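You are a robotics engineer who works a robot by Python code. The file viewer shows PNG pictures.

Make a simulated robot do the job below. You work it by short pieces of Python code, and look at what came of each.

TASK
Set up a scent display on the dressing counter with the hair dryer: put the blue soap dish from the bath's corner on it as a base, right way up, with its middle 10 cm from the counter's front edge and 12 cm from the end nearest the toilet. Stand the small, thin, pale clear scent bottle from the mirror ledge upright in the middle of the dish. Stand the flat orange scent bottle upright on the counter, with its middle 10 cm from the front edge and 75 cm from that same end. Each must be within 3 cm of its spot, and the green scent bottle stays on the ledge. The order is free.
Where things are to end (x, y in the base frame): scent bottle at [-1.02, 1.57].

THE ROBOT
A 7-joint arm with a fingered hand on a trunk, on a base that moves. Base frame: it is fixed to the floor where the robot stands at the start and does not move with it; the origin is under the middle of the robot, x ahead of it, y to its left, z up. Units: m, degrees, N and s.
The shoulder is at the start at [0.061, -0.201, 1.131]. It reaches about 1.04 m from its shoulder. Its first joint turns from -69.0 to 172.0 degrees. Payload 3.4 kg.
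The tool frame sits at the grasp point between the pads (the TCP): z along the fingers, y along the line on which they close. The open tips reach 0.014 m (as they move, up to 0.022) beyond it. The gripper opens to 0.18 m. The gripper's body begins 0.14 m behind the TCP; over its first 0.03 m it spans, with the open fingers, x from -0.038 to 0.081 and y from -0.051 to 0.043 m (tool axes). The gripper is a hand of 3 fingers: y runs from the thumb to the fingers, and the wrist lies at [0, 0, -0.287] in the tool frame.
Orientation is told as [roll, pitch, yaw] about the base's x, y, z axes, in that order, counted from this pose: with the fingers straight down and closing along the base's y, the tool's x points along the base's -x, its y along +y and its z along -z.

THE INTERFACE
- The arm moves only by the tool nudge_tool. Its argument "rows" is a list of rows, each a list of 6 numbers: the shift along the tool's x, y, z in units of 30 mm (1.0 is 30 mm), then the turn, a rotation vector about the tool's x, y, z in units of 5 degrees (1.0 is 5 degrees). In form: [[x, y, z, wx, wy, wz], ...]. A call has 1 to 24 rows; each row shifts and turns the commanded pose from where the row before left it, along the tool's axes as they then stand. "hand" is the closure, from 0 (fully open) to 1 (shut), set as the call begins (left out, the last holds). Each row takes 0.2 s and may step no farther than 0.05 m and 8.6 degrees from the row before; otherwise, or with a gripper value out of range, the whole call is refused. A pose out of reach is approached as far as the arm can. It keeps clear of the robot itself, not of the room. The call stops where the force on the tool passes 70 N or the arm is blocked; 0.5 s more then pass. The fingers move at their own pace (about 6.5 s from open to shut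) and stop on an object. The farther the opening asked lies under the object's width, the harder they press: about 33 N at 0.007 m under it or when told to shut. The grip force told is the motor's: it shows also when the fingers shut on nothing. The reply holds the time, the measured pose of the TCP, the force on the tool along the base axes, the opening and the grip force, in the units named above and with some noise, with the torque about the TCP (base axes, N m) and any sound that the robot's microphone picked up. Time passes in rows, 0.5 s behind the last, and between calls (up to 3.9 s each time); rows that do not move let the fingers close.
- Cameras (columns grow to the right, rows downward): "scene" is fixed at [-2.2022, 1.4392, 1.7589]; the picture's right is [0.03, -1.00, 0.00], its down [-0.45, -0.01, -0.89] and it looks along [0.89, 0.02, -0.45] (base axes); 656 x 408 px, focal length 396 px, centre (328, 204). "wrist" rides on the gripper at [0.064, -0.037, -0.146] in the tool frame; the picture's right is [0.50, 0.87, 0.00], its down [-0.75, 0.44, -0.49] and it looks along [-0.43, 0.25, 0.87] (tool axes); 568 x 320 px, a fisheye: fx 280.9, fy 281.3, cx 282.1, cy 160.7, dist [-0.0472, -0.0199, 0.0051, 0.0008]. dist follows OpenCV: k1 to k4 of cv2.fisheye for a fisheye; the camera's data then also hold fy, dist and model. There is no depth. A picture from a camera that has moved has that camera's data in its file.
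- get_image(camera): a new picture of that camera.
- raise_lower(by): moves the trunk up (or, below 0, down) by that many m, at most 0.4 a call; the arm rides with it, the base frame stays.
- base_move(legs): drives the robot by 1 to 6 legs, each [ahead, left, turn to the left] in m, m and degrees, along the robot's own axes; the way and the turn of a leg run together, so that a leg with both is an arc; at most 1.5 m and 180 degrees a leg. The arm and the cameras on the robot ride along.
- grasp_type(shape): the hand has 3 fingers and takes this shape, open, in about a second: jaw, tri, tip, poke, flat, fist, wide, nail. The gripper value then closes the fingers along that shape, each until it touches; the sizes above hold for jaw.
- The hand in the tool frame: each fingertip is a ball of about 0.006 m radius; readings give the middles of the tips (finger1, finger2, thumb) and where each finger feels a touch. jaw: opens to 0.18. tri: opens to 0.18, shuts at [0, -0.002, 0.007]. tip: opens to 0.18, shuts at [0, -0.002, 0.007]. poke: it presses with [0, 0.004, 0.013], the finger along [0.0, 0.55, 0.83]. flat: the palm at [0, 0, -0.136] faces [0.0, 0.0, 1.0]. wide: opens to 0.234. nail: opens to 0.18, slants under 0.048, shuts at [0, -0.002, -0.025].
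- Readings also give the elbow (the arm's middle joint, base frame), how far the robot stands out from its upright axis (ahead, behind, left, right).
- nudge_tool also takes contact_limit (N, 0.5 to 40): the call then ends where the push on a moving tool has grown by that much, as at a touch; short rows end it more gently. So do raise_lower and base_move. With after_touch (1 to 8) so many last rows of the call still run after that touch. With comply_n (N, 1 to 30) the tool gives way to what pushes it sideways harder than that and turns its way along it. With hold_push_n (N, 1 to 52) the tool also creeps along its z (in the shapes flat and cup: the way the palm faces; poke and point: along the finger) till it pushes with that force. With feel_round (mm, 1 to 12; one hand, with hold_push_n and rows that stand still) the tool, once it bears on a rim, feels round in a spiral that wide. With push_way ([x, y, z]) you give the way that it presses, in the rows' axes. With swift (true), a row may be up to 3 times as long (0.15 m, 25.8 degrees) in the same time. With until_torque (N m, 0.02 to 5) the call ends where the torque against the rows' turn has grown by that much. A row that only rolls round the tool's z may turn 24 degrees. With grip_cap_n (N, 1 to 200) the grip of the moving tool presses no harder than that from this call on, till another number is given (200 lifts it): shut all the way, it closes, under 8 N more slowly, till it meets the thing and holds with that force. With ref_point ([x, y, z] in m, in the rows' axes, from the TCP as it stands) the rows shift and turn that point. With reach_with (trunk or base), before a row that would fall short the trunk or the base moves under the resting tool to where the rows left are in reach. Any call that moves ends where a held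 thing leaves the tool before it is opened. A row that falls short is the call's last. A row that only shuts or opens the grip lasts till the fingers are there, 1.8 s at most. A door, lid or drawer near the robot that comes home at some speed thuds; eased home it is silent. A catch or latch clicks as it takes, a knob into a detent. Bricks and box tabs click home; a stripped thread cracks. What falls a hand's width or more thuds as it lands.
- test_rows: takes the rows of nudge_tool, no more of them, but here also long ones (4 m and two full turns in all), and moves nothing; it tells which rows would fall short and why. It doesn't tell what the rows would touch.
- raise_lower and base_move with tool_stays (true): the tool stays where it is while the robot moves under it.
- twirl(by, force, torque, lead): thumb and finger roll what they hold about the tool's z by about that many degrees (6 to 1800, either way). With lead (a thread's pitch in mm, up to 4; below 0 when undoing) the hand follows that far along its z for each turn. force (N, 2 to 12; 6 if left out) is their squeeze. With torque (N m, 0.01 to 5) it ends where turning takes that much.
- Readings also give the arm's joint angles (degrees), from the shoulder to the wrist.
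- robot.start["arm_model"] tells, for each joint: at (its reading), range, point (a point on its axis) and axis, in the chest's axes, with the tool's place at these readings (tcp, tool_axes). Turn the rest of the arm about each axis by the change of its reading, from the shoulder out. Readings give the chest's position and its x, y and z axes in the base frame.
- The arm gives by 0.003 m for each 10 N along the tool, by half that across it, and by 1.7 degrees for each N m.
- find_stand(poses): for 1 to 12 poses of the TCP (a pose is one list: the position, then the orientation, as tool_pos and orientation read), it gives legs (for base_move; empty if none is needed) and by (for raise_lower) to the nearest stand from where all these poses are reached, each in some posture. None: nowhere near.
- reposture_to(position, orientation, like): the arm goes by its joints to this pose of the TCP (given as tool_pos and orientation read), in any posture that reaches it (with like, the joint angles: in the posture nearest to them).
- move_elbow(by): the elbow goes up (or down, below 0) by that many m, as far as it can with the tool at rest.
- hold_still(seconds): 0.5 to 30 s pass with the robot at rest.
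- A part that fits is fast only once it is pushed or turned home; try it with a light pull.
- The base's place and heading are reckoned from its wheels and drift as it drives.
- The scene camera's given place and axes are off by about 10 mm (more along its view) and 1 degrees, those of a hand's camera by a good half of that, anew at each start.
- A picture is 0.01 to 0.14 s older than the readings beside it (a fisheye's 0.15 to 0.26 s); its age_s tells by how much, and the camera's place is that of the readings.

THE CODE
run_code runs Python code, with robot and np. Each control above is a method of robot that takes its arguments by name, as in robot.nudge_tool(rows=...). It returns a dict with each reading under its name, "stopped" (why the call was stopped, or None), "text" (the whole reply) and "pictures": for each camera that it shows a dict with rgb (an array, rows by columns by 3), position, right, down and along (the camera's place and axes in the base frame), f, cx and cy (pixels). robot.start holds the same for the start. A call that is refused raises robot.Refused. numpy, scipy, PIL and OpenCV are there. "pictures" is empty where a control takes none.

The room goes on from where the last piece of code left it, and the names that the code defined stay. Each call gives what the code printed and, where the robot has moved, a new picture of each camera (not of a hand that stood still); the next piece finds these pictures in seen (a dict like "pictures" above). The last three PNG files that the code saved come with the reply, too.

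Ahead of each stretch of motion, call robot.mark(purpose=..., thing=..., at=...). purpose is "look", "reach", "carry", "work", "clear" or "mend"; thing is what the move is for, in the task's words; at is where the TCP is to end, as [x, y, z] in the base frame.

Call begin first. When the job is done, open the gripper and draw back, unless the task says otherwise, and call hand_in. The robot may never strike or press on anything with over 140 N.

Request:
begin()

```text
The code runs in /workdir/runs/start0.
time_s: 0.0
tool_pos: [0.3307, -0.2628, 1.3009]
orientation: [0.1, 0.0, -0.1]
ft_force: [0.6, -0.1, -0.3]
moment: [0.02, 0.0, 0.01]
gripper_width: 0.1799
grasp_force: 0.1
shape: jaw
fingertips: [[0.0826, 0.0469, 0.0069], [-0.0826, 0.048, 0.0073], [-0.0002, -0.0966, 0.0075]]
joint angles: [19.3, 147.1, 17.0, 93.3, -28.4, 107.2, 106.9]
elbow: [0.0245, -0.4038, 1.458]
trunk travel left (down, up): [-0.239, 0.303]
robot x, y, heading: [-0.002, -0.0016, 0.1]
stands out: [0.423, 0.281, 0.271, 0.488]
chest position: [0.043, -0.0046, 1.1329]
chest axes: [[0.9903, 0.0006, -0.1388], [0.0, 1.0, 0.0044], [0.1388, -0.0043, 0.9903]]
at 0 s; pictures: scene, wrist
```

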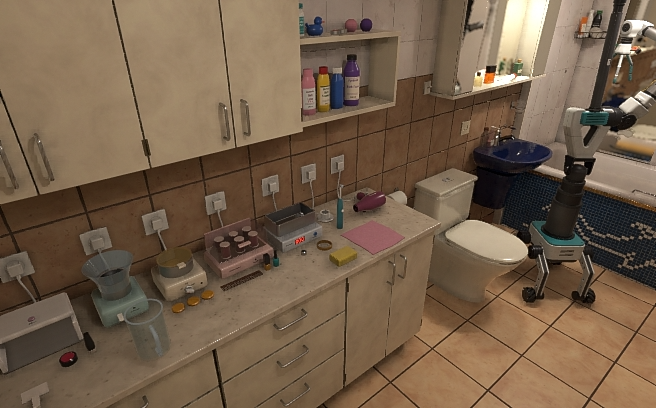

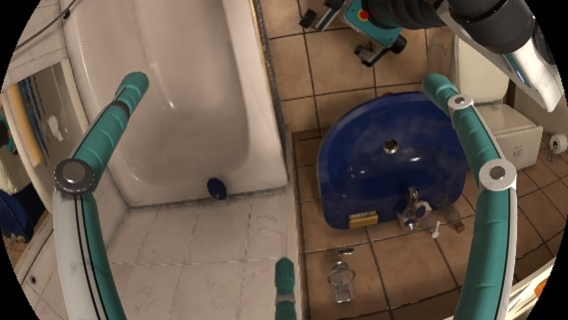

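```python
import pprint
from PIL import Image
s=robot.start
for k,v in s.items():
    if k not in('pictures','text'): print(k, v)
for c,p in s['pictures'].items():
    print(c,{k:v for k,v in p.items() if k!='rgb'})
def up(p,name,box=None,sc=3):
    im=Image.fromarray(p['rgb'])
    if box: im=im.crop(box)
    im=im.resize((int(im.width*sc),int(im.height*sc)),Image.BICUBIC); im.save(name)
up(s['pictures']['scene'],'a.png',sc=2.5)
up(s['pictures']['wrist'],'b.png',sc=2.8)
up(s['pictures']['scene'],'c.png',(420,0,656,180),6)
```

```text
stopped None
time_s 0.0
tool_pos [0.3307, -0.2628, 1.3009]
orientation [0.1, 0.0, -0.1]
ft_force [0.6, -0.1, -0.3]
moment [0.02, 0.0, 0.01]
gripper_width 0.1799
grasp_force 0.1
shape jaw
fingertips [[0.0826, 0.0469, 0.0069], [-0.0826, 0.048, 0.0073], [-0.0002, -0.0966, 0.0075]]
joint angles [19.3, 147.1, 17.0, 93.3, -28.4, 107.2, 106.9]
elbow [0.0245, -0.4038, 1.458]
trunk travel left (down, up) [-0.239, 0.303]
robot x, y, heading [-0.002, -0.0016, 0.1]
stands out [0.423, 0.281, 0.271, 0.488]
chest position [0.043, -0.0046, 1.1329]
chest axes [[0.9903, 0.0006, -0.1388], [0.0, 1.0, 0.0044], [0.1388, -0.0043, 0.9903]]
arm_model {'at': [19.3, 147.14, 16.98, 93.33, -28.36, 107.18, 106.88], 'range': [[-66.0, 170.0], [-23.0, 147.0], [-147.0, 147.0], [2.0, 144.0], [-164.0, 164.0], [-115.0, 115.0], [-172.0, 172.0]], 'point': [[0.0177, -0.1211, 0.0009], [0.0177, -0.196, 0.0012], [-0.0146, -0.2582, 0.093], [-0.0626, -0.3955, 0.322], [0.0283, -0.3807, 0.396], [0.2182, -0.2501, 0.4941], [0.2259, -0.2505, 0.4396]], 'axis': [[-0.0006, -1.0, 0.0043], [-0.9432, -0.0009, -0.3323], [-0.2795, -0.5389, 0.7946], [-0.4474, 0.8054, 0.3888], [0.8643, 0.2778, 0.4192], [-0.2847, 0.9575, -0.0475], [0.1408, -0.0073, -0.99]], 'slides': [False, False, False, False, False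, False, False], 'tcp': [0.2586, -0.2522, 0.2097], 'tool_axes': [[-0.99, 0.0019, -0.1408], [0.0029, 1.0, -0.0069], [0.1408, -0.0073, -0.99]]}
scene {'position': array([-2.2022,  1.4392,  1.7589]), 'right': array([ 0.0264, -0.9997,  0.    ]), 'down': array([-0.4502, -0.0119, -0.8928]), 'along': array([ 0.8925,  0.0236, -0.4504]), 'f': 395.5, 'cx': 328.0, 'cy': 204.0, 'age_s': 0.096}
wrist {'position': array([ 0.268 , -0.3027,  1.4456]), 'right': array([-4.986e-01,  8.668e-01,  5.000e-04]), 'down': array([0.7542, 0.4336, 0.4931]), 'along': array([ 0.4273,  0.2463, -0.8699]), 'f': 280.9, 'cx': 282.1, 'cy': 160.7, 'fy': 281.3, 'dist': array([-0.0472, -0.0199,  0.0051,  0.0008]), 'model': 'fisheye', 'age_s': 0.155}
at 0 s; pictures: a.png, b.png, c.png
```

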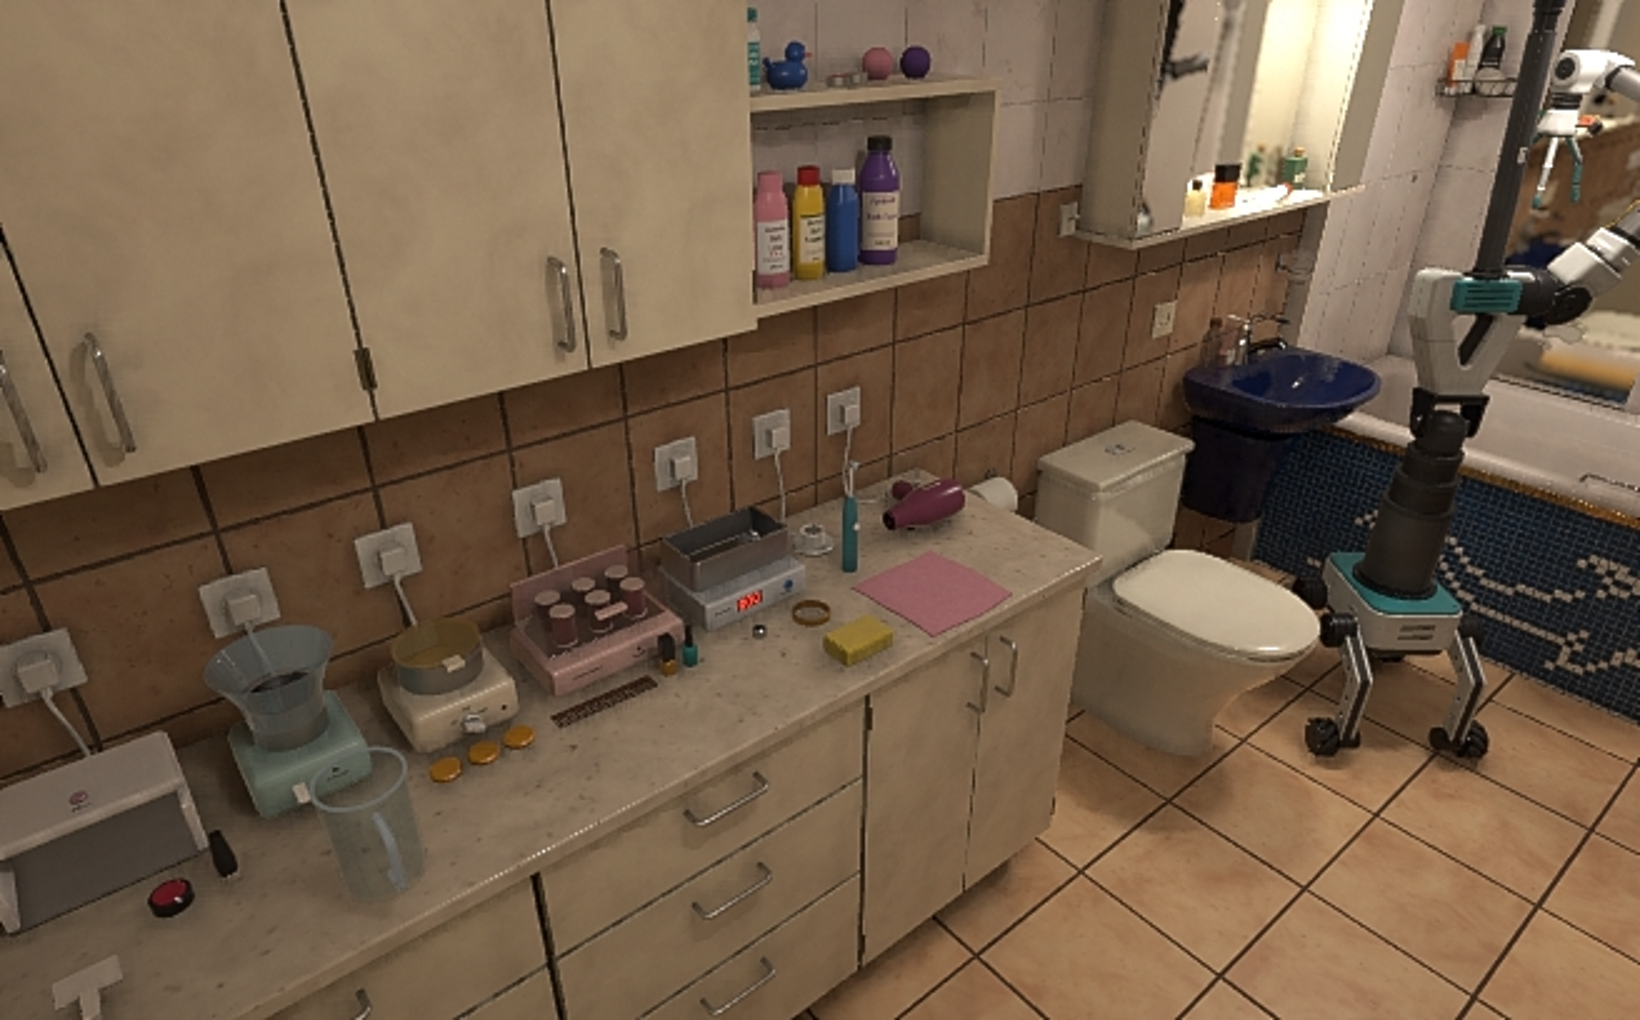

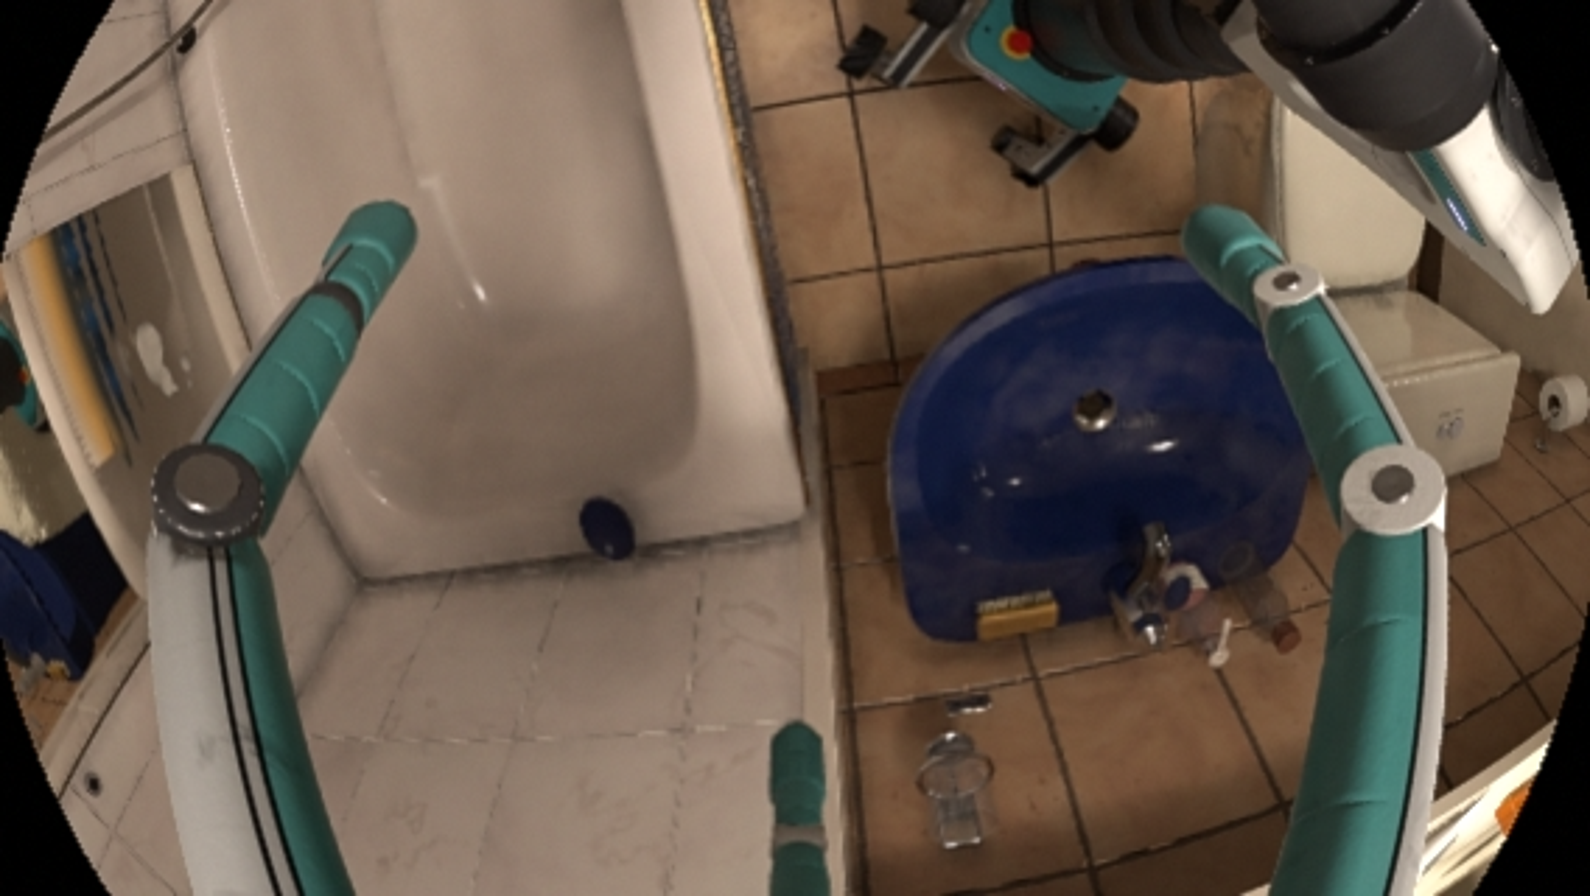

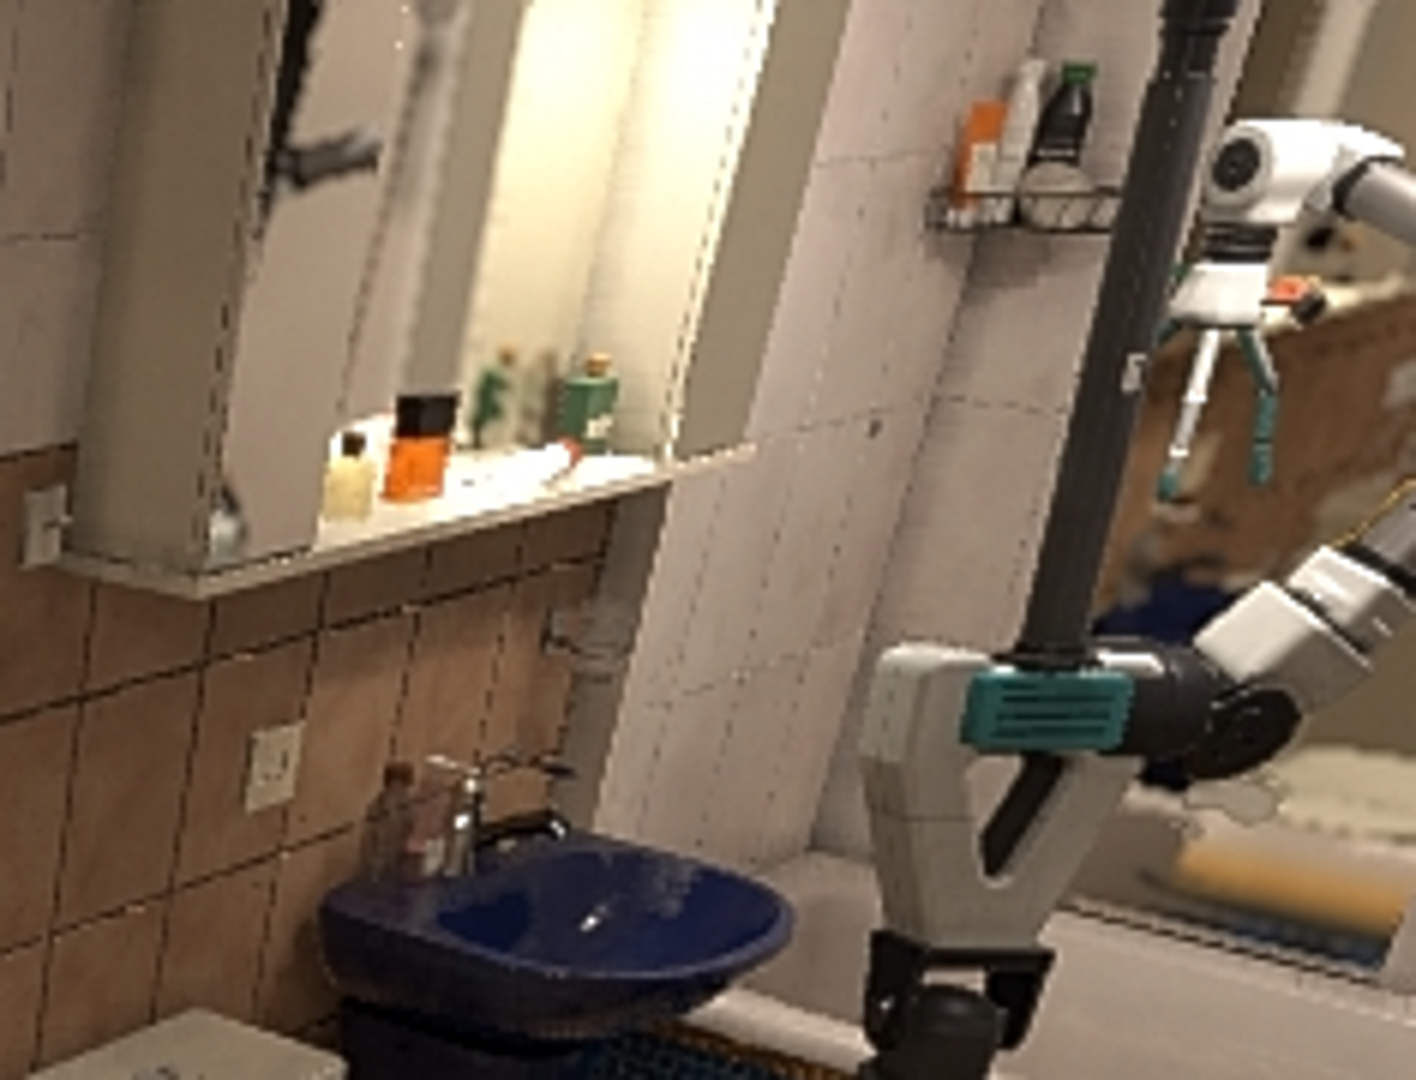

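```python
import cv2
from scipy.spatial.transform import Rotation as Rot
np.set_printoptions(precision=4,suppress=True,linewidth=150)
def ray(p,u,v):
    if p.get('model')=='fisheye':
        K=np.array([[p['f'],0,p['cx']],[0,p['fy'],p['cy']],[0,0,1]])
        xd=(u-p['cx'])/p['f']; yd=(v-p['cy'])/p['fy']; td=np.hypot(xd,yd)
        k=p['dist']; t=td
        for i in range(30):
            f=t*(1+k[0]*t**2+k[1]*t**4+k[2]*t**6+k[3]*t**8)-td
            df=1+3*k[0]*t**2+5*k[1]*t**4+7*k[2]*t**6+9*k[3]*t**8
            t-=f/df
        c=np.array([np.sin(t)*xd/max(td,1e-9),np.sin(t)*yd/max(td,1e-9),np.cos(t)])
    else:
        c=np.array([(u-p['cx'])/p['f'],(v-p['cy'])/p['f'],1.])
    d=c[0]*np.array(p['right'])+c[1]*np.array(p['down'])+c[2]*np.array(p['along'])
    return np.array(p['position']),d/np.linalg.norm(d)
def proj(p,X):
    d=np.array(X,float)-p['position']
    c=np.array([d@p['right'],d@p['down'],d@p['along']])
    if p.get('model')=='fisheye':
        r=np.hypot(c[0],c[1]); t=np.arctan2(r,c[2]); k=p['dist']
        td=t*(1+k[0]*t**2+k[1]*t**4+k[2]*t**6+k[3]*t**8)
        return np.array([p['cx']+p['f']*td*c[0]/r,p['cy']+p['fy']*td*c[1]/r])
    return np.array([p['cx']+p['f']*c[0]/c[2],p['cy']+p['f']*c[1]/c[2]])
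def onz(p,u,v,z):
    o,d=ray(p,u,v); return o+d*(z-o[2])/d[2]
def tri(obs):
    A=np.zeros((3,3));b=np.zeros(3);R=[]
    for p,u,v in obs:
        o,d=ray(p,u,v);M=np.eye(3)-np.outer(d,d);A+=M;b+=M@o;R.append((o,d))
    X=np.linalg.solve(A,b)
    return X,[float(np.linalg.norm(np.cross(X-o,d))) for o,d in R]
S0=s['pictures']['scene'];W0=s['pictures']['wrist']
# floor tile lines
for a,b in [((1083,872),(1168,803)),((1168,803),(1246,742)),((1218,977),(1305,890)),((1305,890),(1377,815)),((1083,872),(1218,977)),((1168,803),(1305,890))]:
    A=onz(S0,a[0]/2.5,a[1]/2.5,0);B=onz(S0,b[0]/2.5,b[1]/2.5,0);d=B-A
    print(A,B,np.linalg.norm(d),np.degrees(np.arctan2(d[1],d[0])))
for z in (.8,.85,.9):
    print(z,[onz(S0,u/2.5,v/2.5,z) for u,v in [(1102,558),(540,850),(250,1005),(935,470)]])
print('drain',tri([(S0,420+595/6,918/6),(W0,1095/2.8,410/2.8)]))
print('bottlecap',tri([(S0,420+398/6,770/6),(W0,1285/2.8,635/2.8)]))
print('tubcorner',tri([(S0,420+808/6,850/6),(W0,360/2.8,580/2.8)]))
print('cistern',tri([(S0,1118/2.5,447/2.5),(W0,1450/2.8,428/2.8)]))
print('orange',tri([(S0,420+415/6,470/6),(W0,1515/2.8,812/2.8)]))
for z in (.5,.55,.6): print(onz(W0,607/2.8,527/2.8,z))
def grid(p,name,box,sc,step=10):
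    im=Image.fromarray(p['rgb']).crop(box); im=im.resize((int(im.width*sc),int(im.height*sc)),Image.BICUBIC)
    from PIL import ImageDraw
    d=ImageDraw.Draw(im)
    for u in range((box[0]//step+1)*step,box[2],step):
        x=(u-box[0]+.5)*sc; d.line([(x,0),(x,8)],fill=(255,255,0)); d.text((x+2,8),str(u),fill=(255,255,0))
    for v in range((box[1]//step+1)*step,box[3],step):
        y=(v-box[1]+.5)*sc; d.line([(0,y),(8,y)],fill=(255,255,0)); d.text((10,y-5),str(v),fill=(255,255,0))
    im.save(name)
grid(W0,'a.png',(180,160,260,220),14)
grid(S0,'b.png',(220,170,460,330),6)
```

```text
[-0.5396  0.881   0.    ] [-0.3119  0.623   0.    ] 0.3441630862994092 -48.56587457757338
[-0.3119  0.623   0.    ] [-0.0745  0.3466  0.    ] 0.36432029445207487 -49.34271698821788
[-0.8095  0.6638  0.    ] [-0.5787  0.3944 -0.    ] 0.35477284806903675 -49.41134211799894
[-0.5787  0.3944 -0.    ] [-0.3398  0.1227  0.    ] 0.36179912031580375 -48.67728915898936
[-0.5396  0.881   0.    ] [-0.8095  0.6638  0.    ] 0.3464203218198161 -141.18050572374102
[-0.3119  0.623   0.    ] [-0.5787  0.3944 -0.    ] 0.3513335460735095 -139.419127995788
0.8 [array([-0.4967,  0.9302,  0.8   ]), array([-1.2777,  1.8223,  0.8   ]), array([-1.5056,  2.0739,  0.8   ]), array([-0.0871,  1.2258,  0.8   ])]
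0.85 [array([-0.5856,  0.9567,  0.85  ]), array([-1.3259,  1.8023,  0.85  ]), array([-1.5419,  2.0408,  0.85  ]), array([-0.1974,  1.2369,  0.85  ])]
0.9 [array([-0.6746,  0.9833,  0.9   ]), array([-1.3741,  1.7824,  0.9   ]), array([-1.5782,  2.0077,  0.9   ]), array([-0.3077,  1.2481,  0.9   ])]
drain (array([0.4224, 0.1511, 0.8141]), [0.0438114579818516, 0.04381145798185142])
bottlecap (array([0.4554, 0.4146, 0.9795]), [0.031054082365715146, 0.031054082365715267])
tubcorner (array([ 1.1958, -0.4989,  0.6627]), [0.03583732910628799, 0.03583732910628792])
cistern (array([0.1156, 0.7304, 0.7543]), [0.025883217171602975, 0.025883217171603055])
orange (array([0.3469, 0.5065, 1.3236]), [0.029218444933721895, 0.02921844493372147])
[ 0.9845 -0.2069  0.5   ]
[ 0.9466 -0.2119  0.55  ]
[ 0.9087 -0.217   0.6   ]
at 0 s; pictures: a.png, b.png
```

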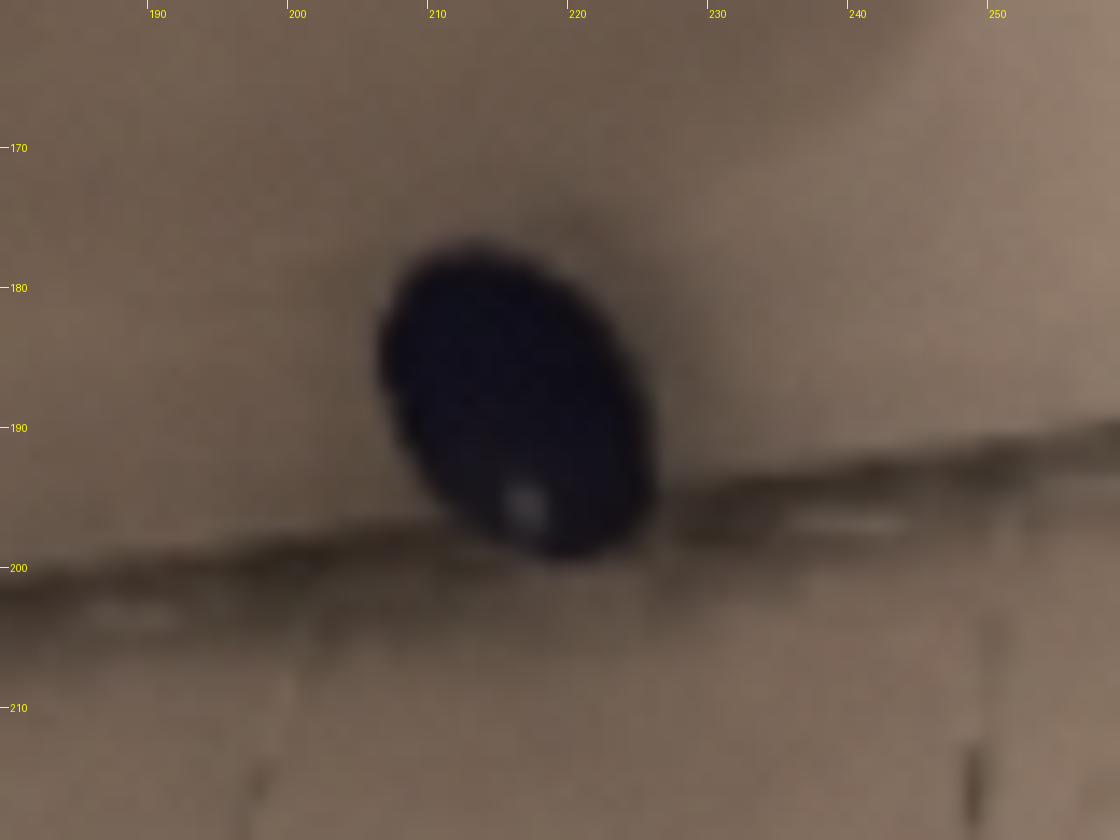

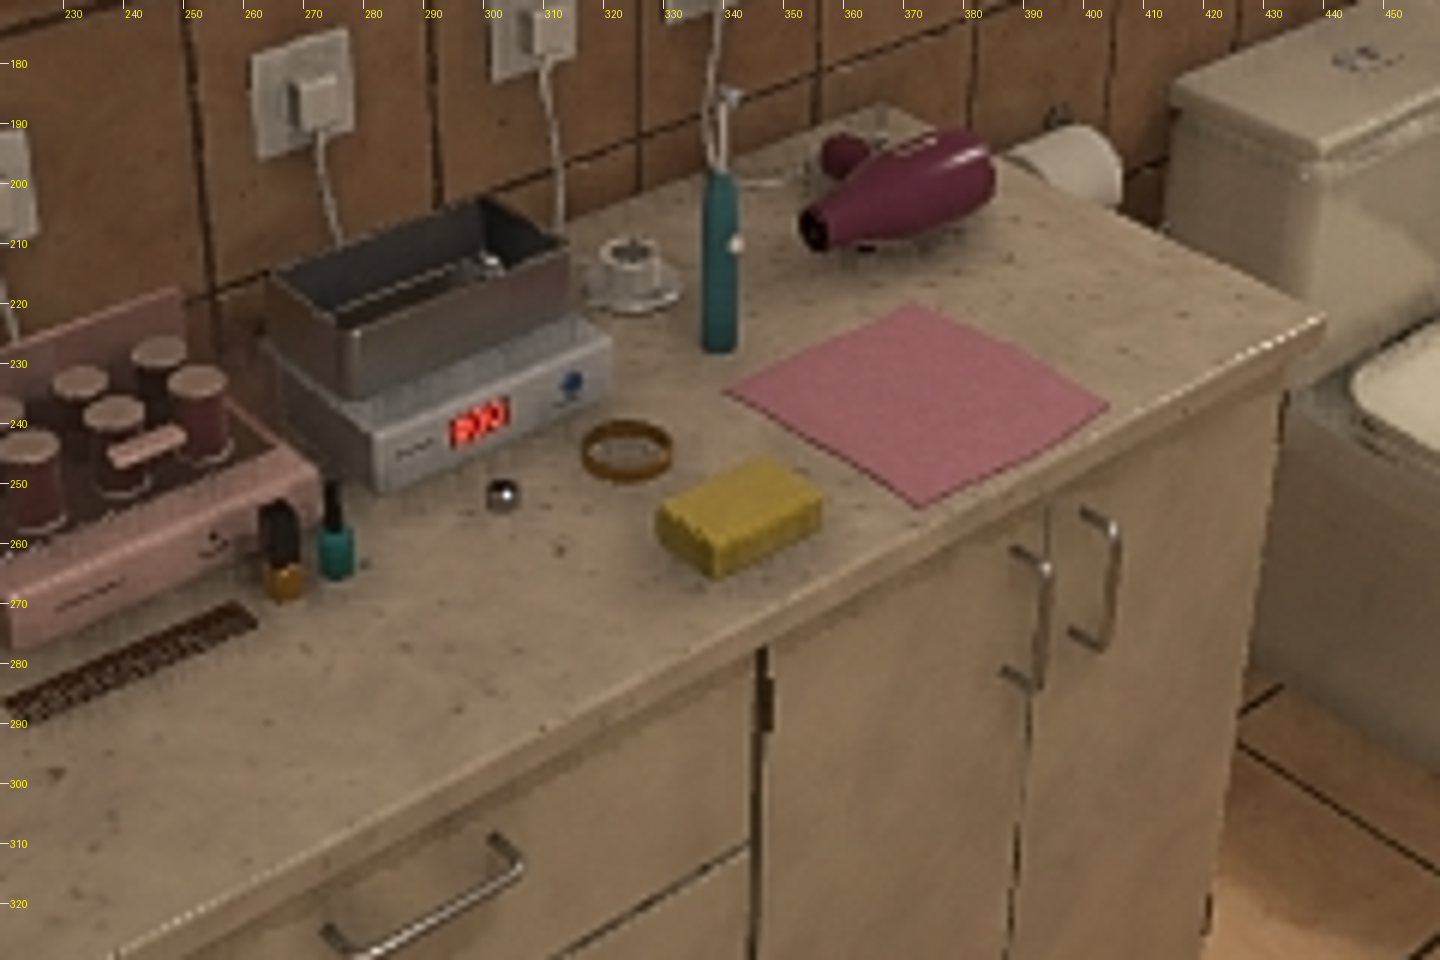

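```python
from PIL import ImageDraw
TH=np.radians(41.0)
Nv=np.array([np.cos(TH),np.sin(TH),0]);Lv=np.array([-np.sin(TH),np.cos(TH),0]);Zv=np.array([0,0,1.])
RM=np.stack([Nv,Lv,Zv],1)
def B(n,l,z): return RM@np.array([n,l,z],float)
def room(X): return RM.T@np.array(X,float)
R0=np.diag([-1.,1,-1])
def Rof(o): return Rot.from_euler('xyz',o,degrees=True).as_matrix()@R0
def oof(R): return Rot.from_matrix(R@R0.T).as_euler('xyz',degrees=True)
def projv(p,X):
    d=X-p['position'];c=np.stack([d@p['right'],d@p['down'],d@p['along']],-1)
    if p.get('model')=='fisheye':
        r=np.hypot(c[...,0],c[...,1])+1e-12;t=np.arctan2(r,c[...,2]);k=p['dist']
        td=t*(1+k[0]*t**2+k[1]*t**4+k[2]*t**6+k[3]*t**8)
        return p['cx']+p['f']*td*c[...,0]/r,p['cy']+p['fy']*td*c[...,1]/r
    z=np.maximum(c[...,2],1e-6)
    return p['cx']+p['f']*c[...,0]/z,p['cy']+p['f']*c[...,1]/z
def top(p,z,nr,lr,res,name,step=.1,gain=1,pts=()):
    # up = +n, left = +l
    ns=np.arange(nr[1],nr[0],-res);ls=np.arange(lr[1],lr[0],-res)
    LL,NN=np.meshgrid(ls,ns);X=NN[...,None]*Nv+LL[...,None]*Lv+z*Zv
    u,v=projv(p,X);im=cv2.remap(p['rgb'],u.astype('f4'),v.astype('f4'),cv2.INTER_CUBIC)
    if gain!=1: im=(255*(im/255.)**(1/gain)).astype('u1')
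    im=Image.fromarray(im);d=ImageDraw.Draw(im,'RGBA')
    for n in np.arange(np.ceil(nr[0]/step)*step,nr[1],step):
        y=(nr[1]-n)/res;d.line([(0,y),(im.width,y)],fill=(255,255,0,70));d.text((2,y),'%.2f'%n,fill=(255,255,0))
    for l in np.arange(np.ceil(lr[0]/step)*step,lr[1],step):
        x=(lr[1]-l)/res;d.line([(x,0),(x,im.height)],fill=(255,255,0,70));d.text((x+2,2),'%.2f'%l,fill=(255,255,0))
    for n,l in pts:
        x=(lr[1]-l)/res;y=(nr[1]-n)/res;d.ellipse([x-3,y-3,x+3,y+3],outline=(255,0,0))
    im.save(name)
R=Rof(s['orientation'])
for t in s['fingertips']:
    X=np.array(s['tool_pos'])+R@t; print(X,proj(S0,X))
print('seen',420+1168/6,485/6,420+1260/6,478/6)
top(W0,0.0,(-.7,.9),(-1.0,1.0),.0015,'a.png')
top(W0,0.6,(-.5,.9),(-1.3,.9),.0015,'b.png')
top(S0,0.0,(-1.4,.9),(-.9,2.2),.002,'c.png',.2)
```

```text
[ 0.2482 -0.2157  1.2941] [616.4357  91.8431]
[ 0.4134 -0.2149  1.2937] [599.9955  86.7654]
[ 0.3307 -0.3594  1.2932] [631.7872  89.4559]
seen 614.6666666666666 80.83333333333333 630.0 79.66666666666667
at 0 s; pictures: a.png, b.png, c.png
```

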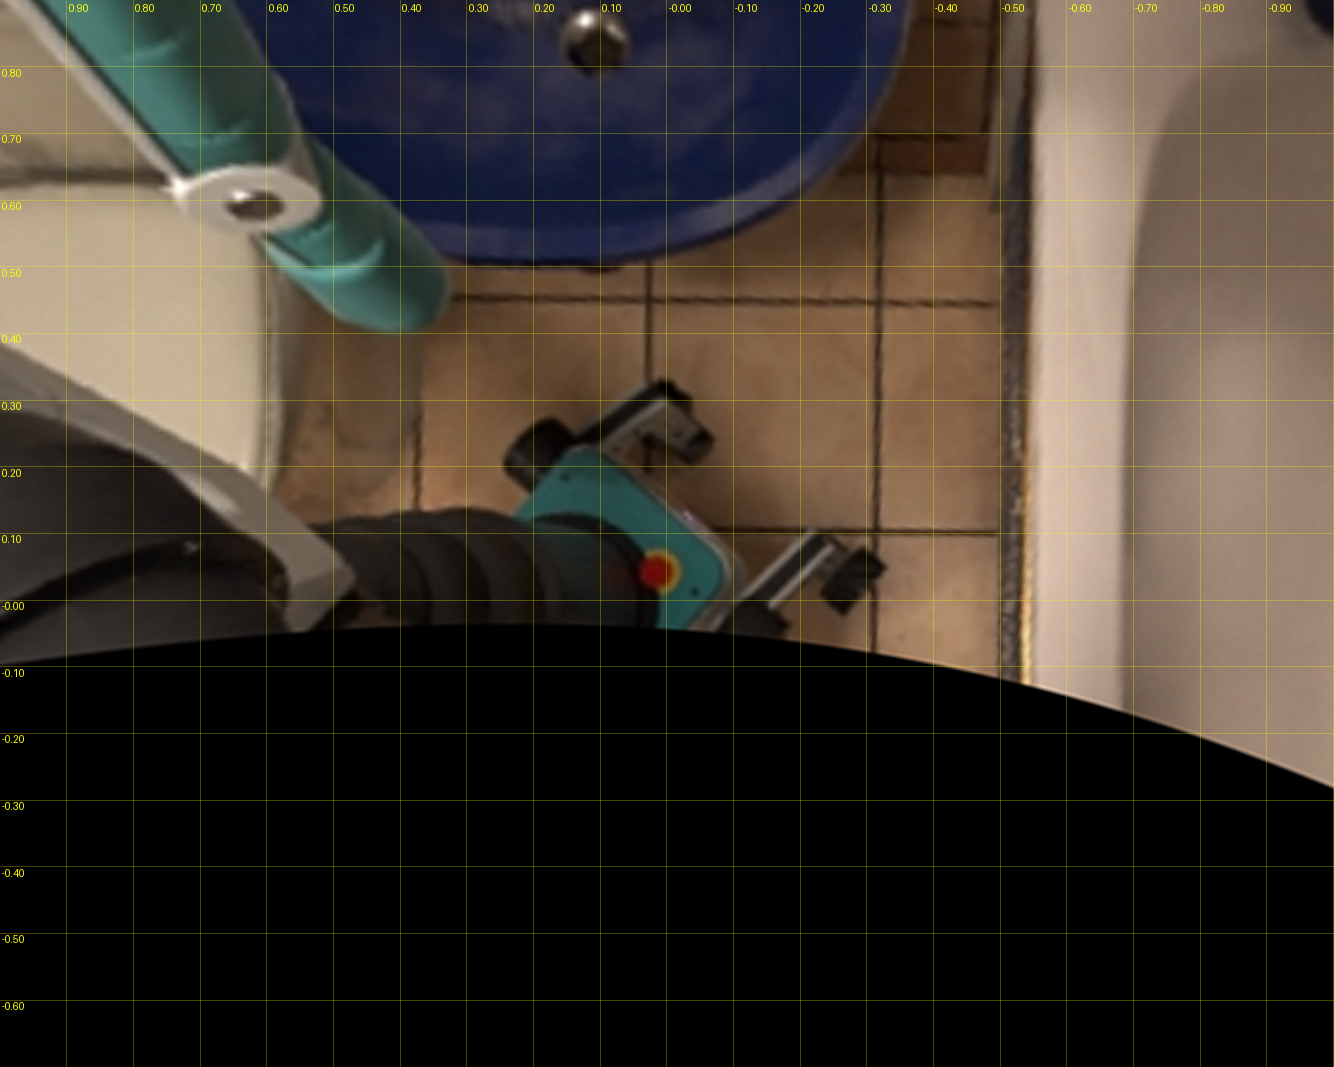

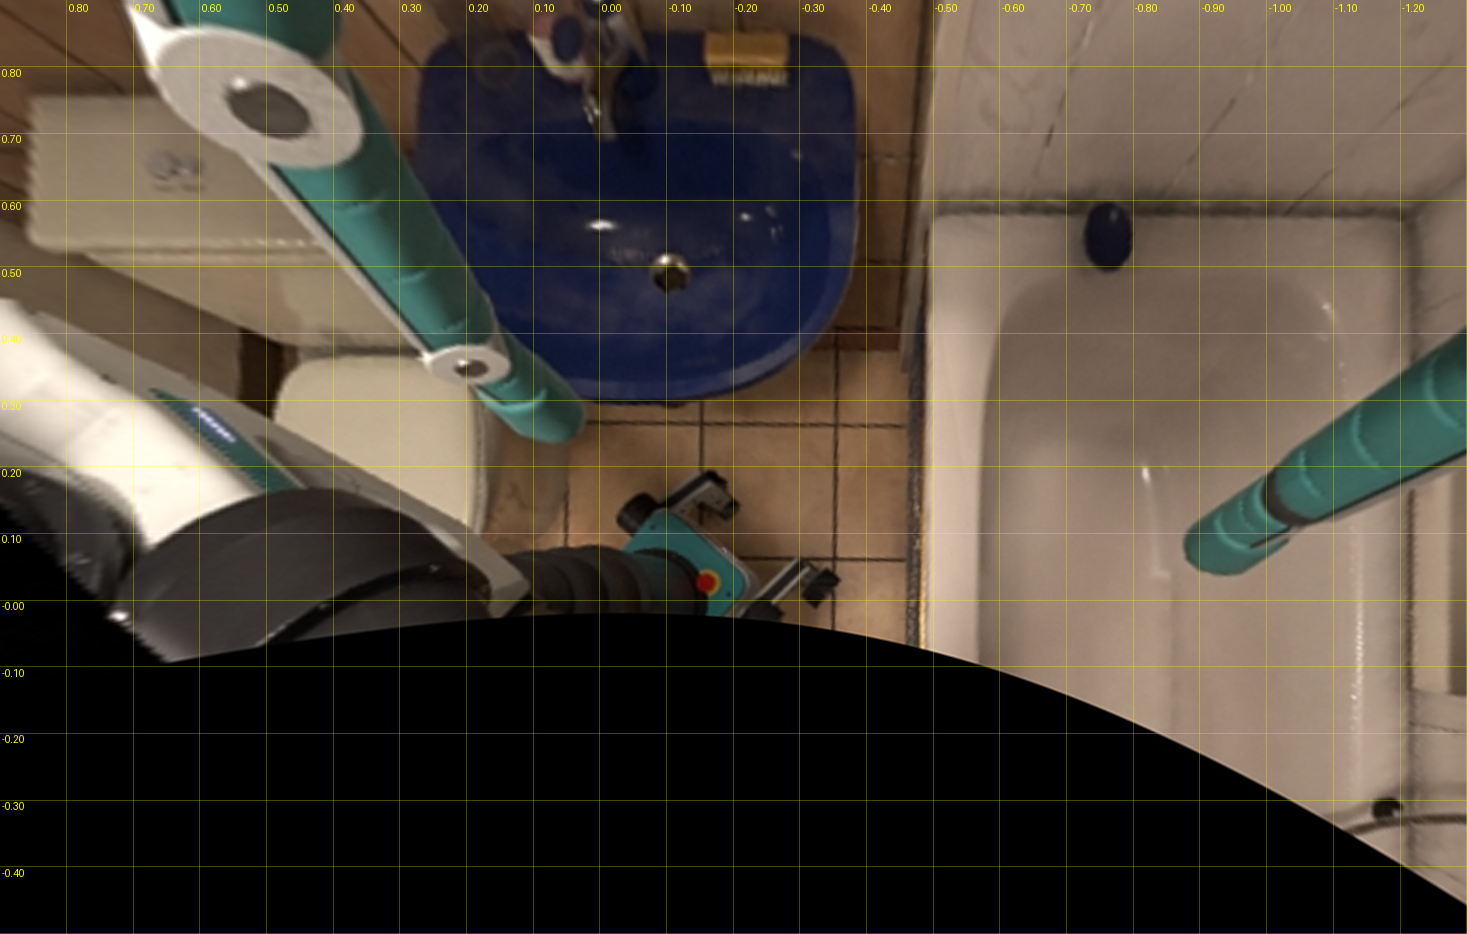

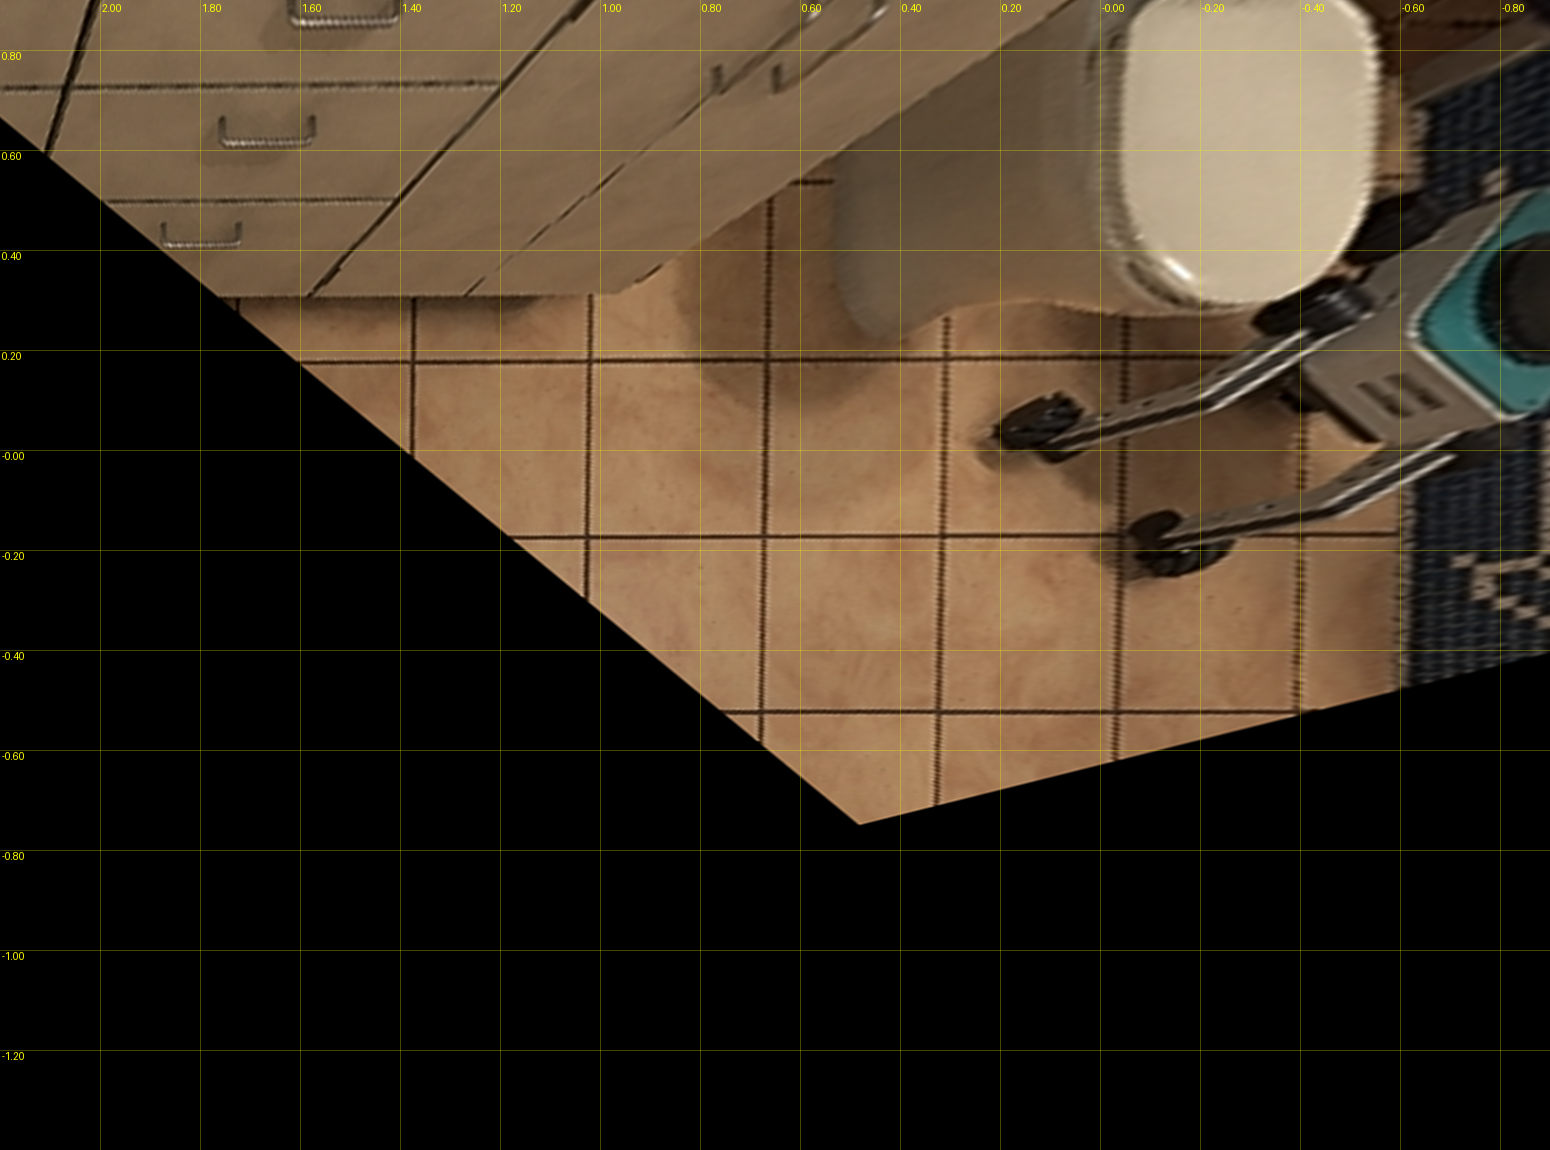

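```python
from scipy.optimize import least_squares
tilesS=[((413,362),0,4),((590,361),0,3),((768,360),0,2),((946,358),0,1),((1125,357),0,0),((588,537),-1,3),((765,537),-1,2),((943,536),-1,1),((1121,535),-1,0),((1303,535),-1,-1),((762,712),-2,2),((938,712),-2,1),((1116,712),-2,0),((770,182),1,2)]
tilesS=[(proj(S0,B(.9-y*.002,2.2-x*.002,0)),i,j) for (x,y),i,j in tilesS]
tilesW=[((649,300),1,0),((879,302),1,-1),((877,532),0,-1)]
tilesW=[(proj(W0,B(.9-y*.0015,1-x*.0015,0)),i,j) for (x,y),i,j in tilesW]
tipsW=[np.array(s['tool_pos'])+R@t for t in s['fingertips']]
print([proj(W0,t) for t in tipsW])
def adj(p,x):
    q=dict(p);Q=Rot.from_rotvec(x[:3]).as_matrix()
    for k in('right','down','along'): q[k]=Q@p[k]
    q['position']=p['position']+x[3:6];return q
shared=[((420+398/6-.5,770/6-.5),(1285/2.8-.5,635/2.8-.5)),((420+808/6-.5,850/6-.5),(360/2.8-.5,580/2.8-.5)),((1118/2.5-.5,447/2.5-.5),(1450/2.8-.5,428/2.8-.5))]
def res(x):
    S=adj(S0,x[:6]);W=adj(W0,x[6:12]);n0,l0,a,th=x[12:]
    Q=Rot.from_euler('z',th).as_matrix();r=[]
    for P,T in((S,tilesS),(W,tilesW)):
        for uv,i,j in T: r+=list((proj(P,Q@[n0+a*i,l0+a*j,0])-uv)/.4)
    r+=list((proj(S,tipsW[0])-[614.2,81.5])/.8)+list((proj(S,tipsW[2])-[629.5,79.3])/.8)
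    for a_,b_ in shared: r.append(tri([(S,*a_),(W,*b_)])[1][0]/.004)
    r+=list(x[:3]/.017)+list(x[3:6]/.01)+list(x[6:9]/.008)+list(x[9:12]/.005)
    return r
f=least_squares(res,np.r_[np.zeros(12),.1,.025,.345,TH]);print(np.degrees(f.x[:3]),f.x[3:6],np.degrees(f.x[6:9]),f.x[9:12],f.x[12:15],np.degrees(f.x[15]),f.cost)
SX=f.x[:6].copy();S=adj(S0,SX);W=adj(W0,f.x[6:12]);WX0=f.x[6:12].copy();TILE=f.x[12:].copy()
for a_,b_ in shared: print(room(tri([(S,*a_),(W,*b_)])[0]))
print('orange',room(tri([(S,420+415/6,470/6),(W,1515/2.8,812/2.8)])[0]))
for z in (.82,.85,.88):
    print(z,[room(onz(S,u,v,z)) for u,v in [(440,221.5),(238,328),(366,187)]])
print(room([-1.02,1.57,0]))
top(S,.85,(0,.8),(.9,2.1),.001,'a.png')
top(S,.42,(-.4,.8),(-.9,1.2),.0015,'b.png')
top(W,.85,(-.1,.8),(-.7,.5),.001,'c.png')
```

```text
[array([423.9891,  74.0294]), array([286.4857, 251.6969]), array([147.1686,  72.7326])]
[-0.118   1.2348 -0.419 ] [ 0.0027 -0.0013 -0.0043] [ 0.2345 -0.0391  0.1535] [-0.      0.0028 -0.0022] [0.1112 0.0357 0.3435] 40.590102990749536 4.0543426356951695
[0.6046 0.0196 0.949 ]
[ 0.5897 -1.222   0.5848]
[0.5539 0.4864 0.7262]
orange [0.577  0.1501 1.297 ]
0.82 [array([0.1646, 1.1104, 0.82  ]), array([0.1715, 2.1549, 0.82  ]), array([0.6496, 1.1125, 0.82  ])]
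0.85 [array([0.1363, 1.1559, 0.85  ]), array([0.143 , 2.1669, 0.85  ]), array([0.6057, 1.1579, 0.85  ])]
0.88 [array([0.108 , 1.2014, 0.88  ]), array([0.1145, 2.1788, 0.88  ]), array([0.5619, 1.2034, 0.88  ])]
[0.2602 1.8541 0.    ]
at 0 s; pictures: a.png, b.png, c.png
```

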